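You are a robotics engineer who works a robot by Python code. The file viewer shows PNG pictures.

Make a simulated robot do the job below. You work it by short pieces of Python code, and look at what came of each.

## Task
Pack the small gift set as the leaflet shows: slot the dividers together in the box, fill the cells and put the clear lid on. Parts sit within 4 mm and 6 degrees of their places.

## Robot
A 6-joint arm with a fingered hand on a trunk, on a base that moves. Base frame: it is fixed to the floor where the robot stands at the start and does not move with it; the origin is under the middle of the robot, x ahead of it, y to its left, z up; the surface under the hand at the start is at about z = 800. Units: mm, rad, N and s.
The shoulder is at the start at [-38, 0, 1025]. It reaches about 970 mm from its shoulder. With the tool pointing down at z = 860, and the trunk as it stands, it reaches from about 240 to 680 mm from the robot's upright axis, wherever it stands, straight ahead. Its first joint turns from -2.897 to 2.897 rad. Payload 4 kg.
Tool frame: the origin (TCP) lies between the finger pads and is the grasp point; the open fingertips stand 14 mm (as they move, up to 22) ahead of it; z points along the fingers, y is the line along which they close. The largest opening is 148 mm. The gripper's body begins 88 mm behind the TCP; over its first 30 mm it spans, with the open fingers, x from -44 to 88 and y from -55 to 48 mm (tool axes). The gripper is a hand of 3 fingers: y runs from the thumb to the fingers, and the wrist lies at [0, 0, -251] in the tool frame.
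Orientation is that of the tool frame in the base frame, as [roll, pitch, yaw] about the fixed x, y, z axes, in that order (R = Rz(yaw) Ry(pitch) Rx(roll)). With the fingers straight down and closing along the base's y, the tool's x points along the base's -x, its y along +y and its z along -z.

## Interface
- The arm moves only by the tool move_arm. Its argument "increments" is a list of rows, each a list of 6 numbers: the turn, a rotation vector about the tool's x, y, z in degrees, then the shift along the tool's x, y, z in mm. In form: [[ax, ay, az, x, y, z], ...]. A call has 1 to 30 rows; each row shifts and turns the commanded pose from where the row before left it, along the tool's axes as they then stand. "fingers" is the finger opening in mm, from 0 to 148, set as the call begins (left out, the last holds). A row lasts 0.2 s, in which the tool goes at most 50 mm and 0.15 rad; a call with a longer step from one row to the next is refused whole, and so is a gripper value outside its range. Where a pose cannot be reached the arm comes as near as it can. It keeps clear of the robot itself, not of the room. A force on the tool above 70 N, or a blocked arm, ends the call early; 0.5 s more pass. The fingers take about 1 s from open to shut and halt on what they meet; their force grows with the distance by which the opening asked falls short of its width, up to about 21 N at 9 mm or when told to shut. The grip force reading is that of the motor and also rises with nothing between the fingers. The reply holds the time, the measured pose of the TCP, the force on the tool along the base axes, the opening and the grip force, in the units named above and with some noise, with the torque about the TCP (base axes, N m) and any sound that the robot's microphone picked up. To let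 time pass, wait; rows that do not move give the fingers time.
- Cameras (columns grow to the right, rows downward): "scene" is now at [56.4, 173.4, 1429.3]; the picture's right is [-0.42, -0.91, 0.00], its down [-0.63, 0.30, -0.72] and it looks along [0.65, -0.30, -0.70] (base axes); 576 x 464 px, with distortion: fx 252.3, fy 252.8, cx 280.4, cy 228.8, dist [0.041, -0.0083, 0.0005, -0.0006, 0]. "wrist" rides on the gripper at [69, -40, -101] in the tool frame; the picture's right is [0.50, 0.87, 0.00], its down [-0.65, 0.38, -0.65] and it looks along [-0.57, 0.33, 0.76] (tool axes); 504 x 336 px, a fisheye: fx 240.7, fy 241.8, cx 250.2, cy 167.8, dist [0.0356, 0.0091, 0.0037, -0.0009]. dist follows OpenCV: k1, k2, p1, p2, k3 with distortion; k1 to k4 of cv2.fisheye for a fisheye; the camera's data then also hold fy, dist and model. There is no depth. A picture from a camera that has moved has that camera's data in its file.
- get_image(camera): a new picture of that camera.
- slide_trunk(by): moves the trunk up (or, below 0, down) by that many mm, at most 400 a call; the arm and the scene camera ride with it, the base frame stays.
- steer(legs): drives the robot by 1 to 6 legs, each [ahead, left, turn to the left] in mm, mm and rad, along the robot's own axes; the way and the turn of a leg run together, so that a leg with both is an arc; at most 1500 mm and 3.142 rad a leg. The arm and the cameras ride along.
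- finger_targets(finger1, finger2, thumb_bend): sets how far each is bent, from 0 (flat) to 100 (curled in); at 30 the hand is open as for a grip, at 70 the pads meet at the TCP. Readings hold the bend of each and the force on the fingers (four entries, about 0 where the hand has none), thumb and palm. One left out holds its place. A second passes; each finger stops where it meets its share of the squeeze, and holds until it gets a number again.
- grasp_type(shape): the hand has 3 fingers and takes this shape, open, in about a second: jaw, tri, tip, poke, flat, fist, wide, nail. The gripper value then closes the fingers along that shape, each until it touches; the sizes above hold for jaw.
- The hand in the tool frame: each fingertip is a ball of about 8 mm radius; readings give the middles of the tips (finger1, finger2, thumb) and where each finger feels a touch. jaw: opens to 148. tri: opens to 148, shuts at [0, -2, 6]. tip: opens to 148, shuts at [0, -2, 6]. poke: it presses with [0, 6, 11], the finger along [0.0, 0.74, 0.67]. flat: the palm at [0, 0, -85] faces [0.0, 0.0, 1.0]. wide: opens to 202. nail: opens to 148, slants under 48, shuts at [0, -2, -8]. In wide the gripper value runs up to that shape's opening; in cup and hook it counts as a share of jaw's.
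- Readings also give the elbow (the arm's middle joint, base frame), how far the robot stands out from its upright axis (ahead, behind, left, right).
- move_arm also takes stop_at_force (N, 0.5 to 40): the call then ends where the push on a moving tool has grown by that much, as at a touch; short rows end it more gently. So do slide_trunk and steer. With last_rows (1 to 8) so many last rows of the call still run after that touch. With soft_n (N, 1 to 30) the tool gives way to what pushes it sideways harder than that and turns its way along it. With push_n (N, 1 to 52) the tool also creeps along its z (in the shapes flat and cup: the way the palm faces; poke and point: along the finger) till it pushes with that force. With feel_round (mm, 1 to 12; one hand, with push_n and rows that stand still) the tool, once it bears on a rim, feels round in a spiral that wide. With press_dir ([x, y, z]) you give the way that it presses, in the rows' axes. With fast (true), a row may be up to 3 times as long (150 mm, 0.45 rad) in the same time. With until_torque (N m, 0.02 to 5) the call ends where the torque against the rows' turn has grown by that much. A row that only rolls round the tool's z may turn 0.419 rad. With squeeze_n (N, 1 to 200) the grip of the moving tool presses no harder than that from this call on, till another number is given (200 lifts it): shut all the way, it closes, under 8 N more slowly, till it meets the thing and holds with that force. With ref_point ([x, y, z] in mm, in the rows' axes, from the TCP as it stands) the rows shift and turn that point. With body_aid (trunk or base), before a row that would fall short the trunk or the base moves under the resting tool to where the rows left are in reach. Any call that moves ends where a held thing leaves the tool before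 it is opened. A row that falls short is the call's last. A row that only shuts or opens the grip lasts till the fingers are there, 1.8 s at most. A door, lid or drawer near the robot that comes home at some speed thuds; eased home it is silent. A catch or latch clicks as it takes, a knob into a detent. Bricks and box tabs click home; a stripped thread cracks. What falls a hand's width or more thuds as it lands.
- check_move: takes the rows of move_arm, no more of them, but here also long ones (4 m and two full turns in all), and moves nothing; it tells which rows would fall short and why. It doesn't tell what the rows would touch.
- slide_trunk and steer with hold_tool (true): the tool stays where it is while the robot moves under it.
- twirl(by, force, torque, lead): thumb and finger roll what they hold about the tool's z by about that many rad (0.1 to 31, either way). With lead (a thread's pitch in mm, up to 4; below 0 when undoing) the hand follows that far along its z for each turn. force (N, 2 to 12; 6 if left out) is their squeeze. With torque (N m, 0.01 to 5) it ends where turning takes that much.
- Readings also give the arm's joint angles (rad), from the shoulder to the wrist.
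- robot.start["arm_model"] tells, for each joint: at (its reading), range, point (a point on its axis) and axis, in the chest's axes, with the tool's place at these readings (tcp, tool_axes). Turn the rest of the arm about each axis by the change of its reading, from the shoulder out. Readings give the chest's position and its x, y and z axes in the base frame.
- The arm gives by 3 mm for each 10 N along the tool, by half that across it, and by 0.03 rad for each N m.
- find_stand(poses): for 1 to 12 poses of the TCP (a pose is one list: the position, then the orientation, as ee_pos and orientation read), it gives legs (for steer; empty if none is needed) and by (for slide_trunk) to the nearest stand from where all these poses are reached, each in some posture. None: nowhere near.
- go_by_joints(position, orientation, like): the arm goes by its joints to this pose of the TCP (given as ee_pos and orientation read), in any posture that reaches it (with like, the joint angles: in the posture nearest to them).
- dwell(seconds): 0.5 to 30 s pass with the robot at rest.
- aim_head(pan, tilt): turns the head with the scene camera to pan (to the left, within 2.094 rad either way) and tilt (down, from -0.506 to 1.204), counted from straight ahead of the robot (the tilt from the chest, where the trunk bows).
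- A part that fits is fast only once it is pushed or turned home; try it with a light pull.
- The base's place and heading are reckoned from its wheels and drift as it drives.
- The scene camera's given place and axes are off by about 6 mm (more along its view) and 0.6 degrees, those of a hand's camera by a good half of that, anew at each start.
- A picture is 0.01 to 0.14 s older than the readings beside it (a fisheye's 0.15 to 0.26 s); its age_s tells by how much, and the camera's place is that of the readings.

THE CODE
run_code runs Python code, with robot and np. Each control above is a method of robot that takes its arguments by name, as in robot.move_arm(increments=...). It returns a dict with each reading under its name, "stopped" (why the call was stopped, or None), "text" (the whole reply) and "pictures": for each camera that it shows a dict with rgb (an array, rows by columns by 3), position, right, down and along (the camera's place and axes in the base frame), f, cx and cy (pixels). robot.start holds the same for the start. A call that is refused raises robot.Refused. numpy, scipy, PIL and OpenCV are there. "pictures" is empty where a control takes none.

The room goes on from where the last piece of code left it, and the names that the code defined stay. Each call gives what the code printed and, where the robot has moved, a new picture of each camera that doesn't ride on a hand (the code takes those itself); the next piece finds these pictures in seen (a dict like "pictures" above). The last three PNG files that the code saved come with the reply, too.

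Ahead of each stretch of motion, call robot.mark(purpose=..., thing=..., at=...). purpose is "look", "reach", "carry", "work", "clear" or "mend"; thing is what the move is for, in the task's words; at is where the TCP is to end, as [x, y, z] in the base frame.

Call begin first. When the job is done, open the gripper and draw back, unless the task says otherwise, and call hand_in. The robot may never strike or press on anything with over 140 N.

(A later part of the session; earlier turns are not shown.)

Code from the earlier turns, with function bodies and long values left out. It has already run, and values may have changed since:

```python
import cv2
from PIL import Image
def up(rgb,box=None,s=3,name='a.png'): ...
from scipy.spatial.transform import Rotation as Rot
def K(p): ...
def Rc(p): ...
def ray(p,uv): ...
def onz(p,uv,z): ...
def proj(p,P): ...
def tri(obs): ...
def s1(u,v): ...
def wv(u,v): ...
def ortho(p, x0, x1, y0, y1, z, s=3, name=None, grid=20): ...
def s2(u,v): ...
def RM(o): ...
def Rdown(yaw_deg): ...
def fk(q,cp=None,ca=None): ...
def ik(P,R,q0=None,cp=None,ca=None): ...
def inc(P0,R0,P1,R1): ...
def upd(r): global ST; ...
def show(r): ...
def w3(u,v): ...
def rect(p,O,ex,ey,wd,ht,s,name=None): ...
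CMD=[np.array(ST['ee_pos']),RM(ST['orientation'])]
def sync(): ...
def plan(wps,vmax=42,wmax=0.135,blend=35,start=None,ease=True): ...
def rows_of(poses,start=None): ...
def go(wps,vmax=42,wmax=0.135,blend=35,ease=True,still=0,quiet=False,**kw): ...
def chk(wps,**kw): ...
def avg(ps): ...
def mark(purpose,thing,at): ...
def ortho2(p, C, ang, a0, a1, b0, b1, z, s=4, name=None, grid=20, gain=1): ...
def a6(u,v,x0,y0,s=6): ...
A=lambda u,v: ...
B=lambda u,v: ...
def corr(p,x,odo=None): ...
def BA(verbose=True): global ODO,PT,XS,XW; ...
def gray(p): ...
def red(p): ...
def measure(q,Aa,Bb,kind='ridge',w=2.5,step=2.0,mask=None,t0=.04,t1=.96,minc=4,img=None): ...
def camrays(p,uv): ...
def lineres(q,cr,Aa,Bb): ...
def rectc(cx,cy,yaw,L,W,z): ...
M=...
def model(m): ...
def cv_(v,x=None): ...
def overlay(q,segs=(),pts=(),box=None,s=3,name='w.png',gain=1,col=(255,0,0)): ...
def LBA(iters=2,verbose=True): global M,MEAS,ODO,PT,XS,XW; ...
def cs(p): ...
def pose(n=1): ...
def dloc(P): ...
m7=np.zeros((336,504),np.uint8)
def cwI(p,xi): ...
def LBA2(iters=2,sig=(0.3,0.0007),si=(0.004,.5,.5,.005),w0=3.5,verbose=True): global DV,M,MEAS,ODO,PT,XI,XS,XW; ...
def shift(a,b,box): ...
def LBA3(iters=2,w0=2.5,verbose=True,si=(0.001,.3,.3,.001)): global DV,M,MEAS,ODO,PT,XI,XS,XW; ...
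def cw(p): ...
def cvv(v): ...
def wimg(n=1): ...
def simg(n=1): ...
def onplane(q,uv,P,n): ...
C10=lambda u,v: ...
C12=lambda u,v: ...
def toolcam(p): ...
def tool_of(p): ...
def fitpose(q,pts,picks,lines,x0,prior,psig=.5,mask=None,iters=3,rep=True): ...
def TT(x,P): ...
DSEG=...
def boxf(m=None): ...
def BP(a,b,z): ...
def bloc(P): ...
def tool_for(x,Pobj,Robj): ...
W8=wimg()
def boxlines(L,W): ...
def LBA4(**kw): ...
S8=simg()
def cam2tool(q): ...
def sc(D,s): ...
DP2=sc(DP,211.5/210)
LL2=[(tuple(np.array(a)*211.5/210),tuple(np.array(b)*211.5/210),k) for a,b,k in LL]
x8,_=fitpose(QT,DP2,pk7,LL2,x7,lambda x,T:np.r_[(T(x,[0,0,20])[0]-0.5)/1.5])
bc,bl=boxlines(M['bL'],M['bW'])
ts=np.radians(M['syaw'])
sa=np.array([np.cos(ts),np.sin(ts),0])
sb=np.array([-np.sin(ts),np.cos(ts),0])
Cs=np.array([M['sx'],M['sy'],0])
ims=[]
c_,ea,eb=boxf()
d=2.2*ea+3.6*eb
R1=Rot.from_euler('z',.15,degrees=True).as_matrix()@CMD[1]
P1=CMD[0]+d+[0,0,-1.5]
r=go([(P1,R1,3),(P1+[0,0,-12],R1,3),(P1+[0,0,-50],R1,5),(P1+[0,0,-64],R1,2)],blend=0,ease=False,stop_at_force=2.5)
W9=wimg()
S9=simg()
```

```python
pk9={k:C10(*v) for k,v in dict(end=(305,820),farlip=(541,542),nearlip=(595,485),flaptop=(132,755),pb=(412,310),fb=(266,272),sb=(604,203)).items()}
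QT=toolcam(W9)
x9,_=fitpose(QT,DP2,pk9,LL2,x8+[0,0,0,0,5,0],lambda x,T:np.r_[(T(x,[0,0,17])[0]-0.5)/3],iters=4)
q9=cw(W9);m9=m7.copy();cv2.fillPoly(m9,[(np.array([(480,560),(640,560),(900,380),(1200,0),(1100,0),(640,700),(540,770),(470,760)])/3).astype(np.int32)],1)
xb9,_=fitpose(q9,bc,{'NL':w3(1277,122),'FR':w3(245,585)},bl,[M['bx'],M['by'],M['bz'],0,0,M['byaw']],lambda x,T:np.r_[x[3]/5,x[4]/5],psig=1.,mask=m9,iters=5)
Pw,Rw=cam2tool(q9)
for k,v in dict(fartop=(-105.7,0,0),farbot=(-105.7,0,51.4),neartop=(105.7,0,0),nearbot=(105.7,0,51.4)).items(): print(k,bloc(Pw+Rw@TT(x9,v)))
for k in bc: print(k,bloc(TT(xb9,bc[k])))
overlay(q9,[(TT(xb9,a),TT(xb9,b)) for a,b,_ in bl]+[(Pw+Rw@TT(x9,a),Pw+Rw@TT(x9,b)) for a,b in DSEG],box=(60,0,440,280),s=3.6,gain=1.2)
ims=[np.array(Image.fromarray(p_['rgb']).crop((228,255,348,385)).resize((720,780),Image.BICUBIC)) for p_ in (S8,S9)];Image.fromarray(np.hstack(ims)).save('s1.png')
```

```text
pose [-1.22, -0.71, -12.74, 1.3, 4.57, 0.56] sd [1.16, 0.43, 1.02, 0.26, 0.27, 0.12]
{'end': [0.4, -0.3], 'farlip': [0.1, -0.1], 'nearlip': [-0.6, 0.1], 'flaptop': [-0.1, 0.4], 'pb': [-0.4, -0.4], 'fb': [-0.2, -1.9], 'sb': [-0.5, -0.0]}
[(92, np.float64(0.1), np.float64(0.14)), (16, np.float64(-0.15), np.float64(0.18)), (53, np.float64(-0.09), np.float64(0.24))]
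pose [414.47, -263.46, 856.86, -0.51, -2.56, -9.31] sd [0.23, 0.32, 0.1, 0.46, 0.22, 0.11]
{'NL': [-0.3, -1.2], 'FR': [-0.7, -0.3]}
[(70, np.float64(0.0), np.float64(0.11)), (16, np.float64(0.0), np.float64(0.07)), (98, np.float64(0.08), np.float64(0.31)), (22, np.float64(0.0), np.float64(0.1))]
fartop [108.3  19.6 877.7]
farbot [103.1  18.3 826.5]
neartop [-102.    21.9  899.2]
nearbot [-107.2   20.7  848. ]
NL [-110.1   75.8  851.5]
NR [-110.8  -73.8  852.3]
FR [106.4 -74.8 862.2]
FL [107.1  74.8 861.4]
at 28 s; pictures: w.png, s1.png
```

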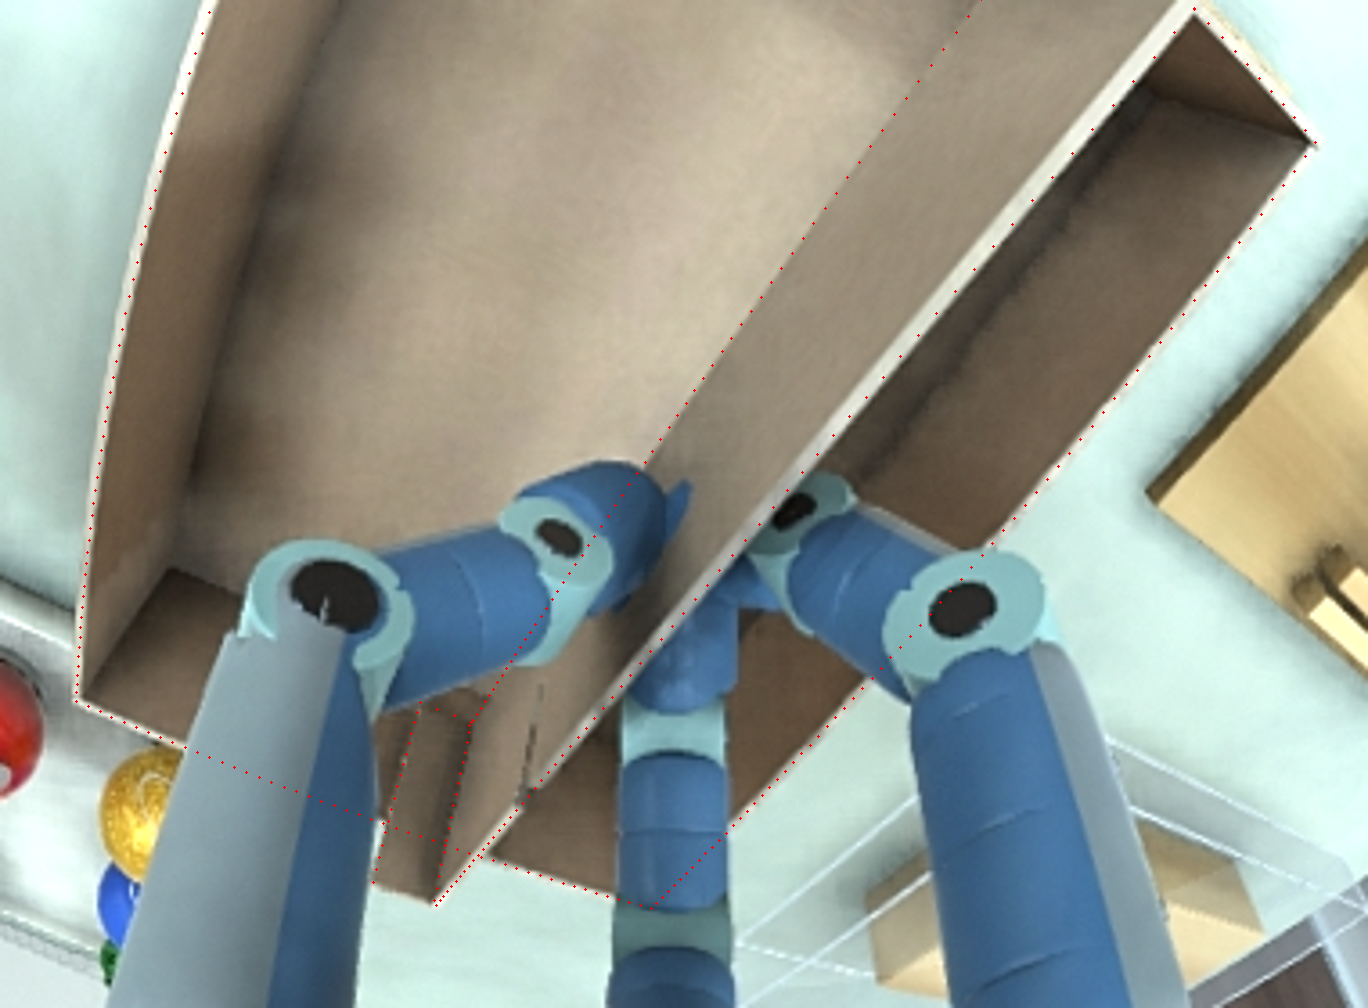

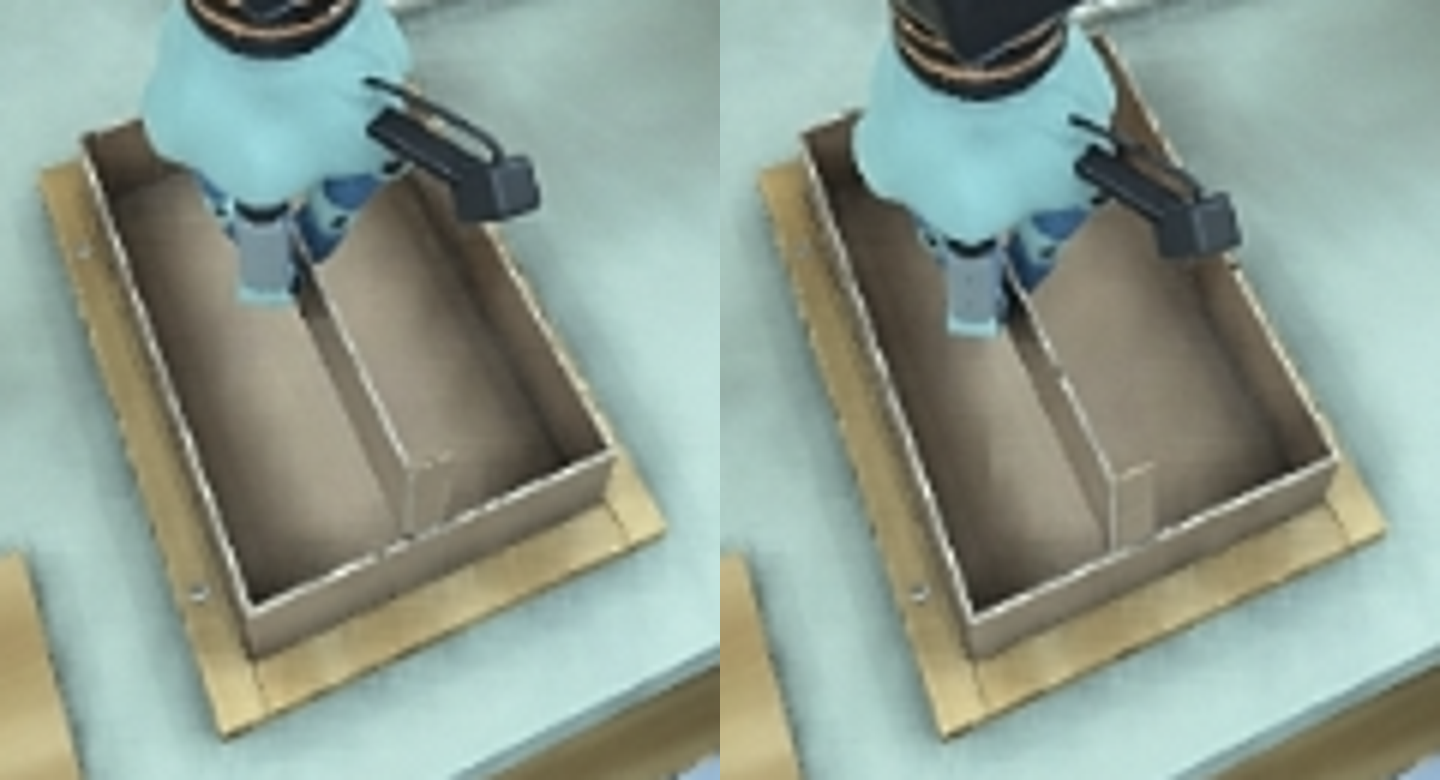

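```python
CMD[0]=np.array([P1[0],P1[1],877.2]);CMD[1]=R1.copy()
R2=R1@Rot.from_euler('y',-3.4,degrees=True).as_matrix()
P2=CMD[0]+[0,0,16.5]
mark('mend','long divider',P2)
r=go([(P2,R2)],vmax=5,still=2)
def look_long(x0):
    global Wl,xl,xbl,Pw,Rw,QT
    Wl=wimg();QT=toolcam(Wl);q=cw(Wl)
    up(Wl['rgb'],(150,170,250,275),10,'w2.png')
    xbl,_=fitpose(q,bc,{},bl,[M['bx']+1,M['by'],M['bz'],0,0,M['byaw']],lambda x,T:np.r_[x[3]/1,x[4]/1],mask=m9,iters=6)
    xl,_=fitpose(QT,DP2,{},LL2,x0,lambda x,T:np.r_[(x[:3]-x0[:3])/.3,(x[3:]-x0[3:])/[.3,2,.3]],iters=3)
    Pw,Rw=cam2tool(q)
    Rb=Rot.from_rotvec(np.radians(xbl[3:])).as_matrix()
    for k,v in dict(fartop=(-105.7,0,0),farbot=(-105.7,0,51.4),neartop=(105.7,0,0),nearbot=(105.7,0,51.4)).items(): print(k,Rb.T@(Pw+Rw@TT(xl,v)-xbl[:3]))
    overlay(q,[(TT(xbl,a),TT(xbl,b)) for a,b,_ in bl]+[(Pw+Rw@TT(xl,a),Pw+Rw@TT(xl,b)) for a,b in DSEG],box=(60,0,440,280),s=3.6,gain=1.2)
    up(simg()['rgb'],(255,290,335,370),12,'s1.png')
look_long(x9)
```

```text
{'stopped': None, 't': 29.5, 'ee_pos': [421.3, -243.2, 892.7], 'orientation': [3.14, 0.039, 2.987], 'ft_force': [0.1, 0.0, -0.3], 'ft_torque': [-0.03, 0.03, 0.01], 'width': 4.6, 'finger_force': 21.2, 'bend': [71.0, 71.0, 69.0], 'finger forces': [0.0, 0.1, 0.1, 0.1, 19.1, 0.0], 'fingertips': [[4.8, 4.1, 4.7], [-4.6, 4.0, 2.3], [-0.3, -7.8, 5.2]]}
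pose [415.85, -264.59, 852.76, -0.19, -0.32, -9.17] sd [0.22, 0.28, 0.12, 0.44, 0.23, 0.11]
[(74, np.float64(-0.0), np.float64(0.15)), (12, np.float64(0.0), np.float64(0.08)), (84, np.float64(0.01), np.float64(0.26)), (17, np.float64(0.0), np.float64(0.11))]
pose [-1.22, -0.99, -12.56, 0.86, 0.44, 0.32] sd [0.3, 0.14, 0.31, 0.17, 0.7, 0.3]
[(91, np.float64(0.03), np.float64(0.25)), (17, np.float64(-0.11), np.float64(0.22)), (53, np.float64(0.06), np.float64(0.24))]
fartop [109.9  20.1  55. ]
farbot [111.2  19.5   3.6]
neartop [-101.4   20.2   49.6]
nearbot [-100.1   19.6   -1.7]
at 30 s; pictures: scene, w2.png, w.png, s1.png
```

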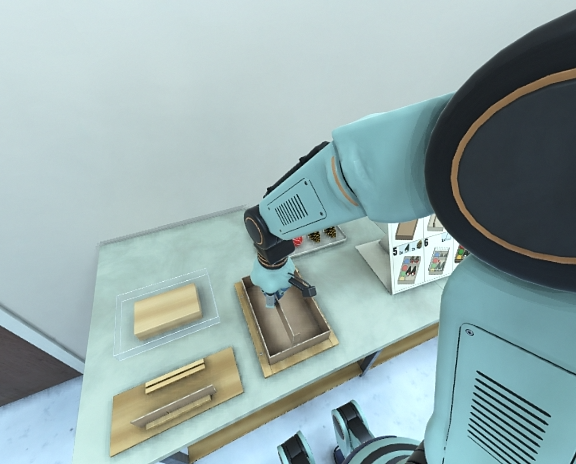

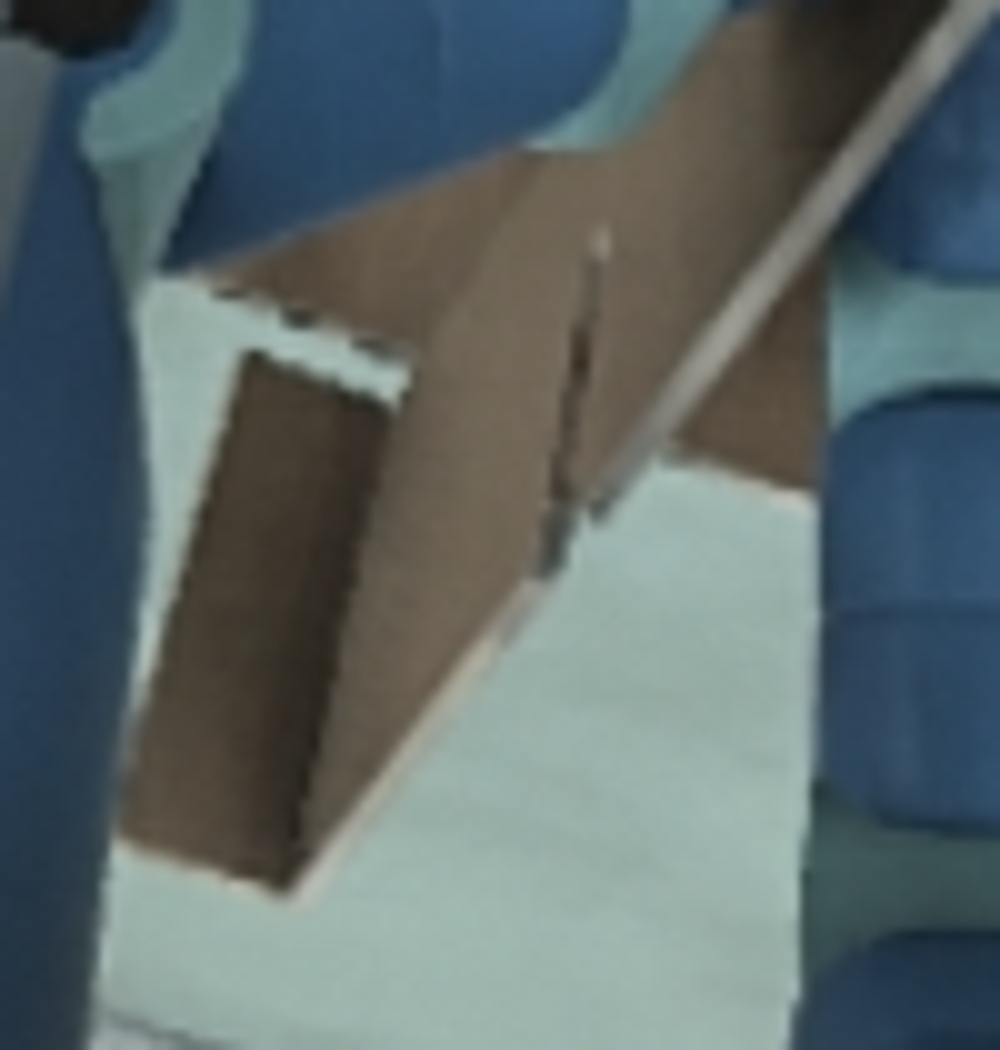

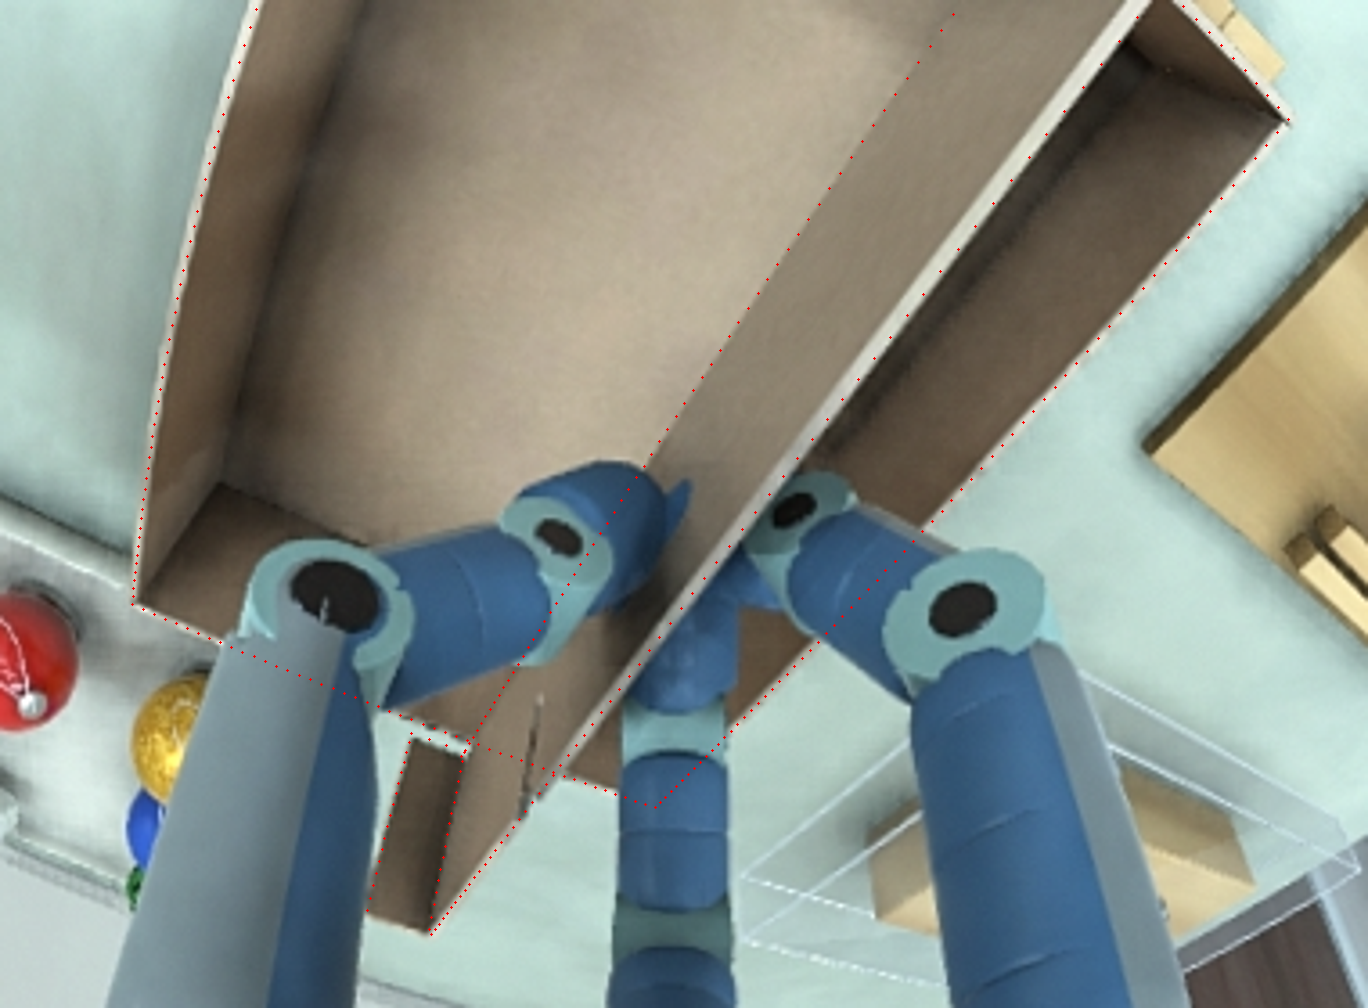

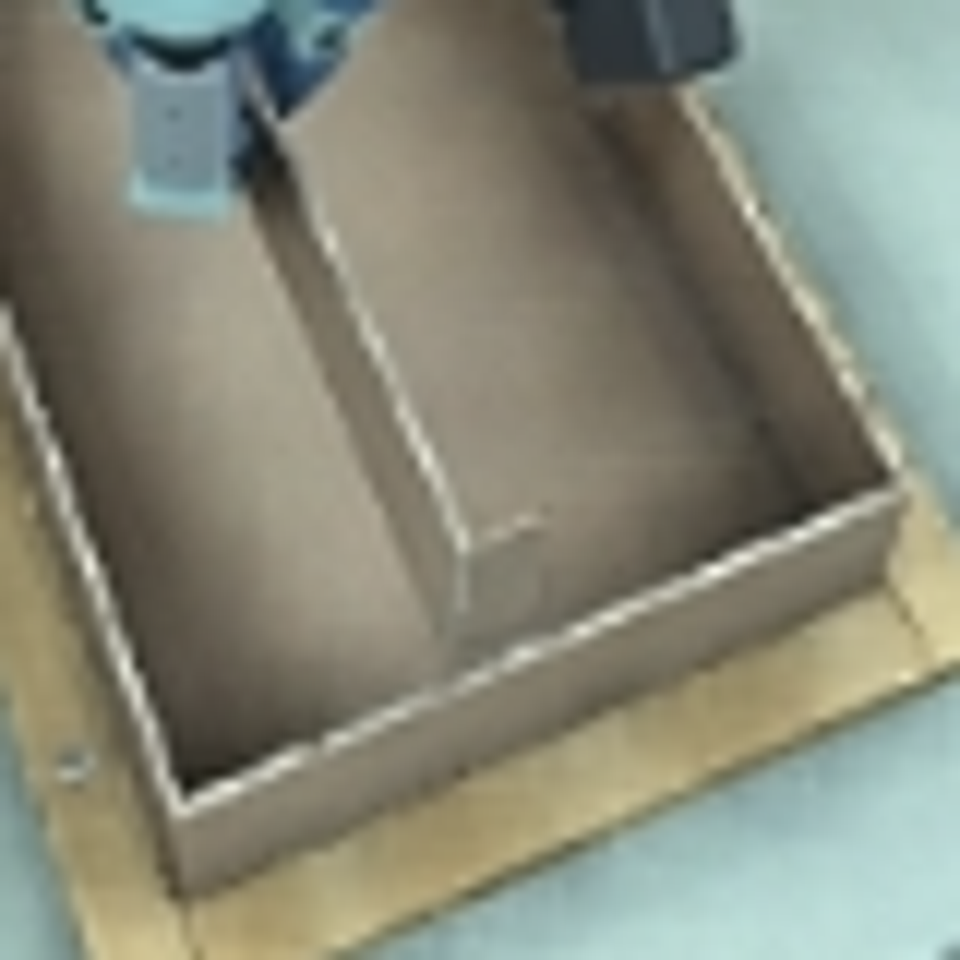

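```python
pk={k:C10(*v) for k,v in dict(end=(293,897),farlip=(541,582),nearlip=(596,513),flaptop=(118,845),pb=(393,405),fb=(246,350),sb=(600,248)).items()}
xl,_=fitpose(QT,DP2,pk,LL2,x8,lambda x,T:np.r_[(T(x,[0,0,17])[0]-0.5)/1.5],iters=4)
def rel_long(xl):
    Rb=Rot.from_euler('z',xbl[5],degrees=True).as_matrix()
    for k,v in dict(fartop=(-105.7,0,0),farbot=(-105.7,0,51.4),neartop=(105.7,0,0),nearbot=(105.7,0,51.4)).items(): print(k,Rb.T@(Pw+Rw@TT(xl,v)-xbl[:3]))
rel_long(xl)
Sl=simg();qs=cs(Sl)
xs,_=fitpose(qs,bc,{},[bl[0],bl[2],bl[3]],[M['bx'],M['by'],M['bz'],0,0,M['byaw']],lambda x,T:np.r_[x[3]/.05,x[4]/.05,(x[2]-M['bz'])/.2],iters=4)
off=xs[:3]-[M['bx'],M['by'],M['bz']]
zt=M['bz']+50.5
print('near top by scene',bloc(onz(qs,a6(468,548,255,290,12),zt)[0]-off),'flap',bloc(onz(qs,a6(542,515,255,290,12),zt)[0]-off))
uv=measure(qs,BP(-100,18,zt),BP(-25,18,zt),w=3);print(bloc(onz(qs,uv,zt)-off)[::4])
```

```text
pose [-0.14, -0.75, -12.1, 0.93, -0.11, 0.49] sd [1.04, 0.41, 0.97, 0.25, 0.34, 0.15]
{'end': [0.4, 0.2], 'farlip': [0.1, -0.3], 'nearlip': [-0.6, 0.3], 'flaptop': [-0.4, -0.5], 'pb': [-0.6, -1.4], 'fb': [-0.6, -1.3], 'sb': [-1.0, -0.1]}
[(90, np.float64(0.1), np.float64(0.19)), (17, np.float64(-0.29), np.float64(0.21)), (51, np.float64(-0.1), np.float64(0.23))]
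fartop [108.5  20.2  56.1]
farbot [110.6  19.4   4.7]
neartop [-102.7   20.9   47.5]
nearbot [-100.6   20.    -3.9]
pose [414.57, -264.21, 853.31, -0.0, 0.0, -9.04] sd [0.34, 0.27, 0.2, 0.05, 0.05, 0.2]
[(43, np.float64(-0.09), np.float64(0.07)), (39, np.float64(-0.09), np.float64(0.46)), (34, np.float64(0.0), np.float64(0.06))]
near top by scene [-105.6   18.5  903.7] flap [-105.4    4.3  903.7]
[[-95.4  18.7 903.7]
 [-78.4  18.7 903.7]
 [-60.7  18.7 903.7]
 [-42.2  18.5 903.7]]
at 30 s; pictures: none, as the robot has not moved
```

```python
c_,ea,eb=boxf()
def pivot(P,R,piv,axis,deg):
    Q=Rot.from_rotvec(np.array(axis)*np.radians(deg)).as_matrix();return piv+Q@(P-piv),Q@R
Pa=CMD[0]-5.6*ea-0.9*eb+[0,0,-1];Ra=Rot.from_rotvec(-eb*np.radians(.7)).as_matrix()@CMD[1]
piv=Pa+Ra@TT(xl,(105.7,0,51.4))
Pb,Rb_=pivot(Pa,Ra,piv,eb,2.9)
Pc=Pb+[0,0,-5]
print(Pa,Pb)
mark('mend','long divider',Pc)
r=go([(Pa,Ra,2.5),(Pb,Rb_,2),(Pc,Rb_,2.5)],blend=0,ease=False,still=2,stop_at_force=3)
look_long(xl)
```

```text
[ 415.4 -243.3  892.7] [ 417.5 -243.6  887.4]
{'stopped': None, 't': 31.7, 'ee_pos': [418.0, -242.7, 883.1], 'orientation': [-3.138, 0.003, 2.987], 'ft_force': [1.4, -0.4, 1.1], 'ft_torque': [-0.02, 0.04, 0.02], 'width': 4.6, 'finger_force': 21.3, 'bend': [71.0, 71.0, 69.0], 'finger forces': [0.0, 0.0, 0.1, 0.1, 19.2, 0.0], 'fingertips': [[4.8, 4.1, 4.7], [-6.1, 4.2, 2.5], [-0.3, -7.8, 5.2]]}
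pose [413.01, -262.97, 862.75, -0.7, -4.72, -8.98] sd [0.29, 0.3, 0.1, 0.45, 0.26, 0.15]
[(70, np.float64(-0.01), np.float64(0.12)), (15, np.float64(-0.02), np.float64(0.07)), (71, np.float64(0.01), np.float64(0.78)), (21, np.float64(-0.02), np.float64(0.07))]
pose [-0.15, -0.61, -12.18, 1.03, 3.4, 0.38] sd [0.3, 0.13, 0.28, 0.15, 0.58, 0.26]
[(92, np.float64(0.01), np.float64(0.16)), (16, np.float64(-0.13), np.float64(0.19)), (48, np.float64(0.01), np.float64(0.18))]
fartop [109.8  19.1  16.4]
farbot [102.5  18.4 -34.5]
neartop [-99.5  20.3  46.1]
nearbot [-106.8   19.6   -4.8]
at 32 s; pictures: scene, w2.png, w.png, s1.png
```

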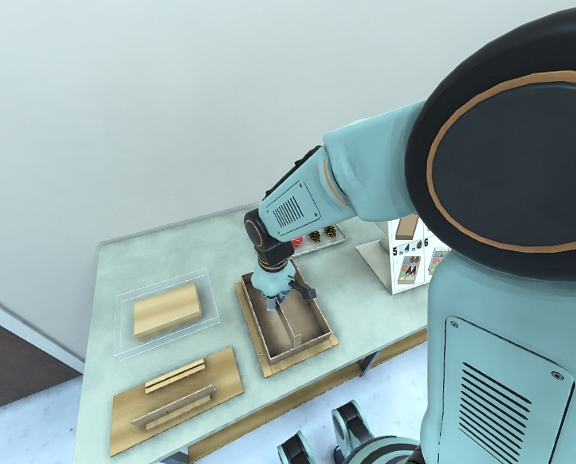

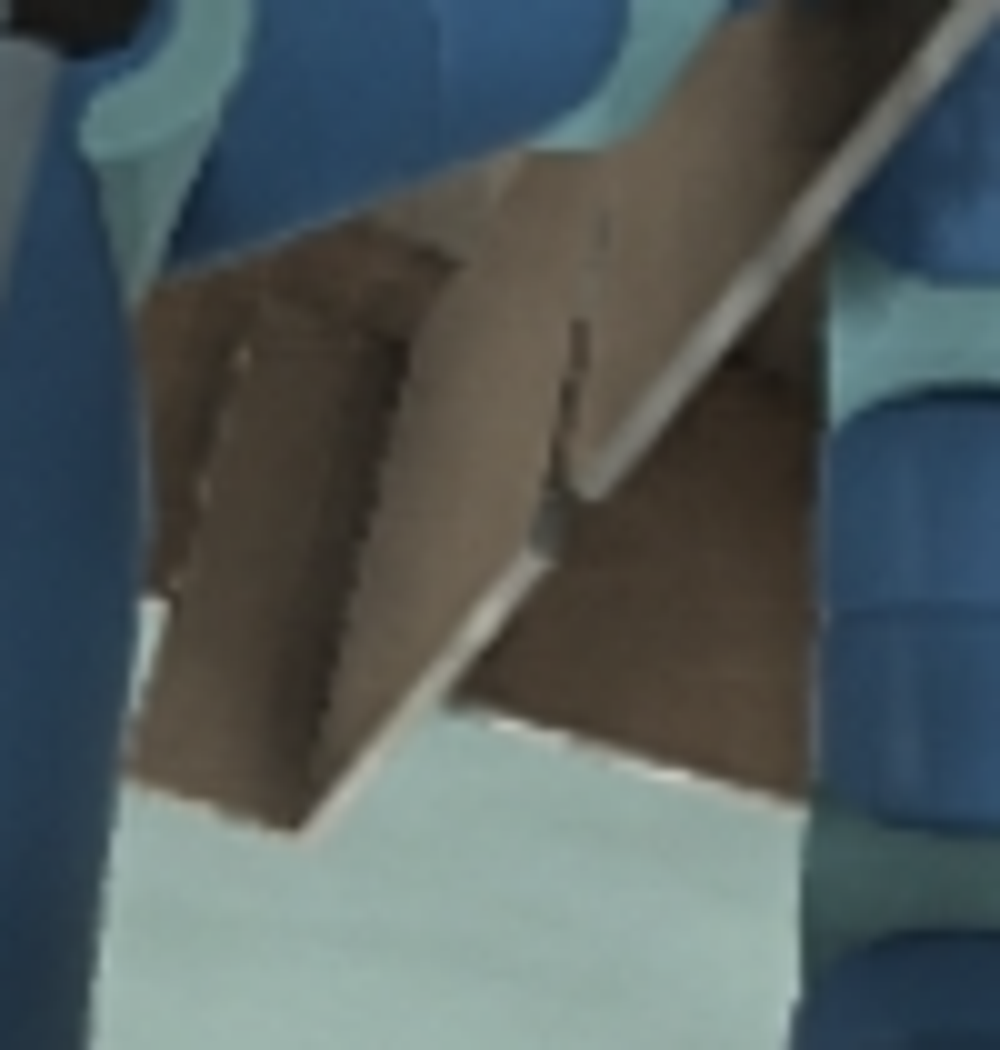

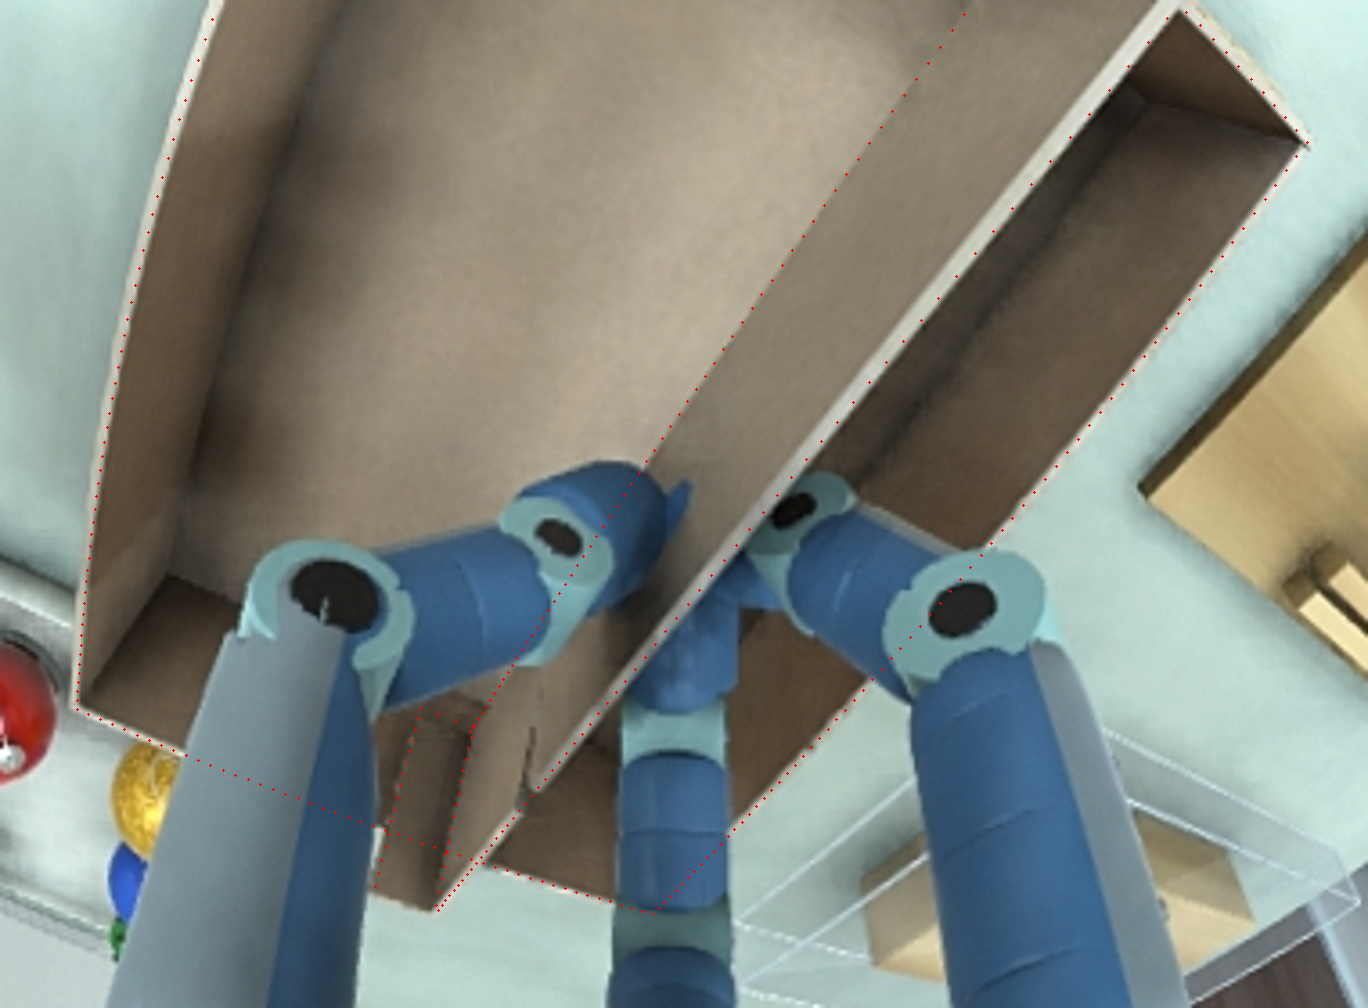

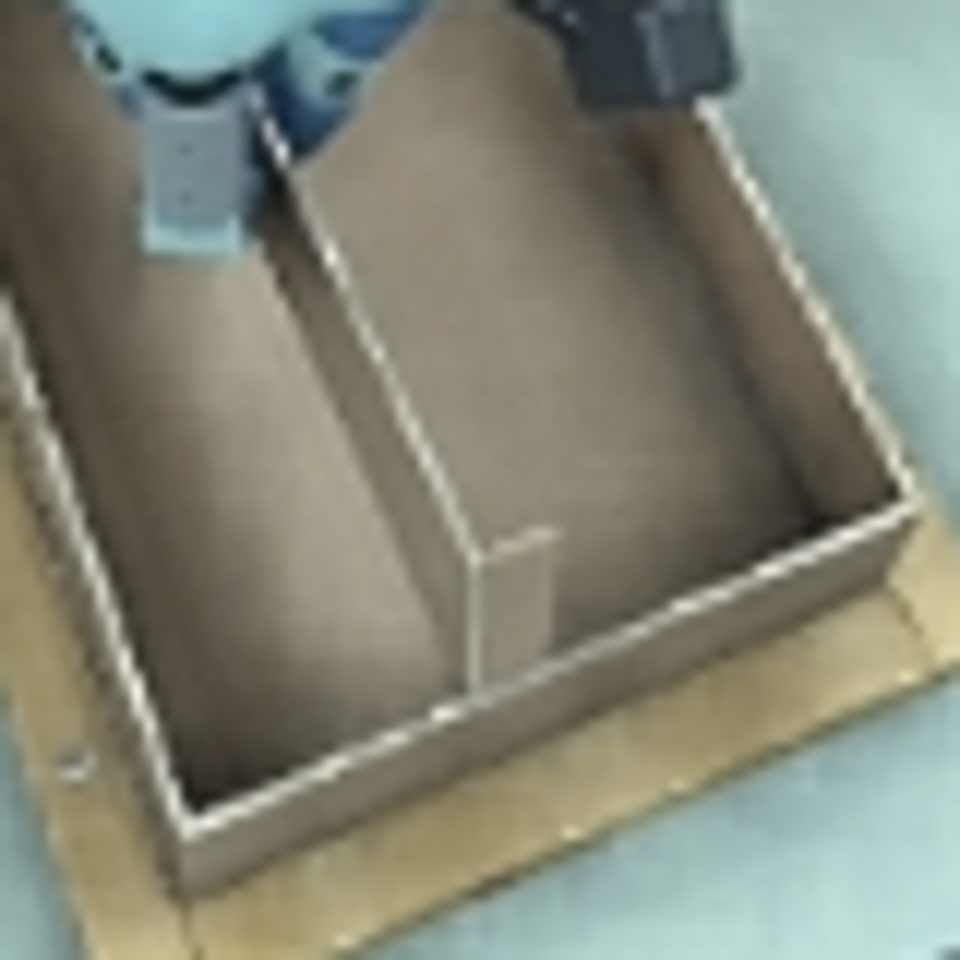

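```python
W11=Wl;x11=xl.copy();xb11=xbl.copy()
xfree=np.array([0.2,-0.75,-12.15,.95,-0.3,.47])
for nm,W_ in (('W8',W8),('W9',W9),('W11',W11)):
    P_,R_=cam2tool(cw(W_));print(nm,'tool',bloc(P_),'free nearbot',bloc(P_+R_@TT(xfree,(105.7,0,51.4))),'farbot',bloc(P_+R_@TT(xfree,(-105.7,0,51.4))))
P_,R_=cam2tool(cw(W11));print('actual nearbot',bloc(P_+R_@TT(x11,(105.7,0,51.4))),'rim',bloc(TT(xb11,(-108.7,19,0))))
P_,R_=cam2tool(cw(W9));print('first: nearbot',bloc(P_+R_@TT(x9,(105.7,0,51.4))),'rim',bloc(TT(xb9,(-108.7,19,0))))
print('box at rest',bloc(np.array([415.85,-264.59,852.76])), 'W8',bloc(cw(W8)['position'])-bloc(cvv('W8')['position']))
S11=simg();up(S11['rgb'],(280,325,315,360),28,'s1.png')
```

```text
W8 tool [ -0.6  17.6 898.2] free nearbot [-107.    16.5  860.5] farbot [104.4  15.3 857.4]
W9 tool [  1.7  21.5 875.7] free nearbot [-104.8   20.6  838.3] farbot [106.5  18.9 834.7]
W11 tool [ -1.   21.2 882. ] free nearbot [-106.6   20.2  842.1] farbot [104.8  18.9 843.5]
actual nearbot [-109.4   20.1  849. ] rim [-111.7   19.6  853.6]
first: nearbot [-107.2   20.7  848. ] rim [-110.4   20.   851.8]
box at rest [ -0.3  -0.4 852.8] W8 [ 0.9  0.4 -1. ]
at 32 s; pictures: s1.png
```

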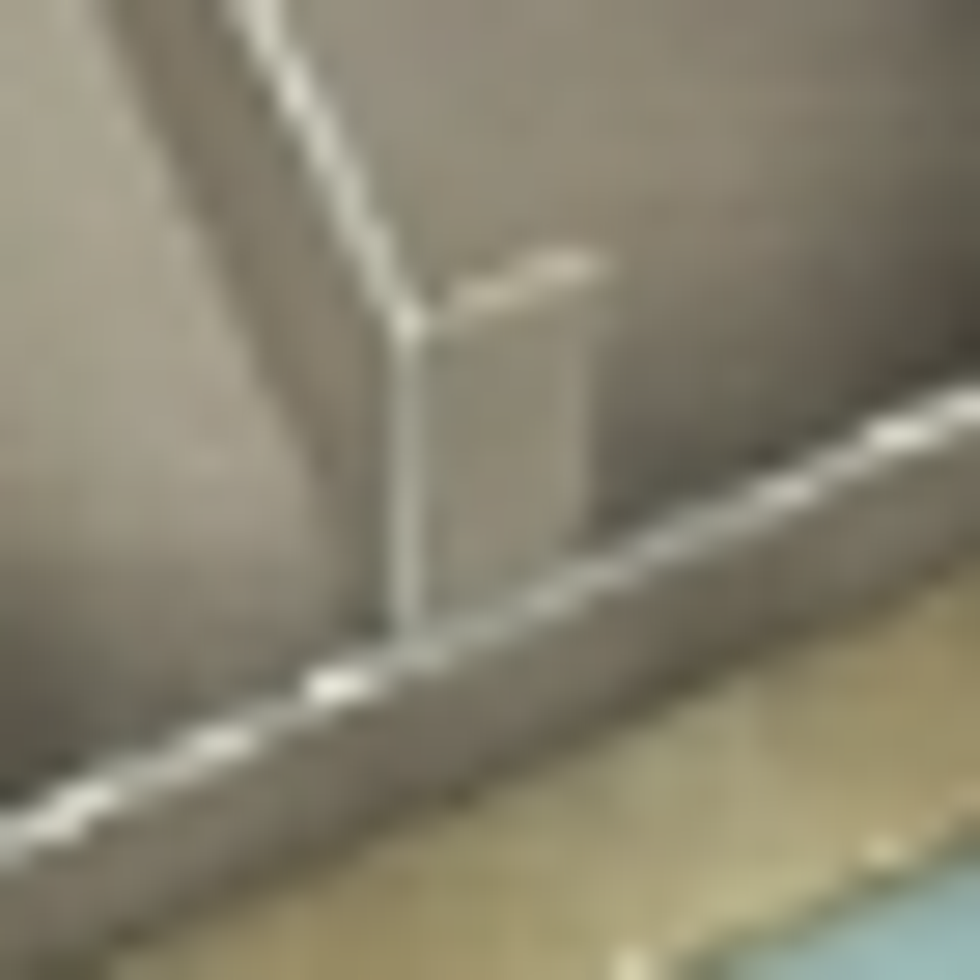

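```python
Pd=CMD[0]+1.3*ea-0.7*eb+[0,0,5]
Rd=Rot.from_rotvec(eb*np.radians(.3)).as_matrix()@CMD[1]
mark('mend','long divider',Pd)
r=go([(Pd,Rd,3)],ease=False,still=2)
def free_ends():
    P_,R_=cam2tool(cw(Wl));Rb=Rot.from_rotvec(np.radians(xbl[3:])).as_matrix()
    print('free nearbot',Rb.T@(P_+R_@TT(xfree,(105.7,0,51.4))-xbl[:3]),'farbot',Rb.T@(P_+R_@TT(xfree,(-105.7,0,51.4))-xbl[:3]))
look_long(xfree);free_ends()
```

```text
{'stopped': None, 't': 32.6, 'ee_pos': [418.3, -243.9, 887.4], 'orientation': [3.141, -0.007, 2.984], 'ft_force': [1.4, 0.2, -0.1], 'ft_torque': [-0.01, 0.02, 0.03], 'width': 4.6, 'finger_force': 20.9, 'bend': [71.0, 71.0, 69.0], 'finger forces': [0.0, 0.0, 0.1, 0.0, 19.2, 0.0], 'fingertips': [[4.8, 4.1, 4.7], [-4.7, 4.1, 3.5], [-0.3, -7.8, 5.2]]}
pose [415.68, -264.44, 854.85, -0.42, -1.3, -9.14] sd [0.22, 0.29, 0.11, 0.45, 0.24, 0.12]
[(69, np.float64(-0.0), np.float64(0.15)), (13, np.float64(-0.01), np.float64(0.07)), (92, np.float64(0.06), np.float64(0.41)), (18, np.float64(-0.01), np.float64(0.07))]
pose [0.2, -0.8, -12.09, 0.76, 1.0, 0.47] sd [0.3, 0.13, 0.28, 0.15, 0.58, 0.25]
[(91, np.float64(0.09), np.float64(0.25)), (17, np.float64(-0.11), np.float64(0.22)), (44, np.float64(0.04), np.float64(0.18))]
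fartop [107.9  18.3  37.8]
farbot [105.4  18.  -13.5]
neartop [-103.3   19.3   48.2]
nearbot [-105.8   18.9   -3.1]
free nearbot [-104.7   18.8   -5.5] farbot [106.6  17.9 -11.1]
at 33 s; pictures: scene, w2.png, w.png, s1.png
```

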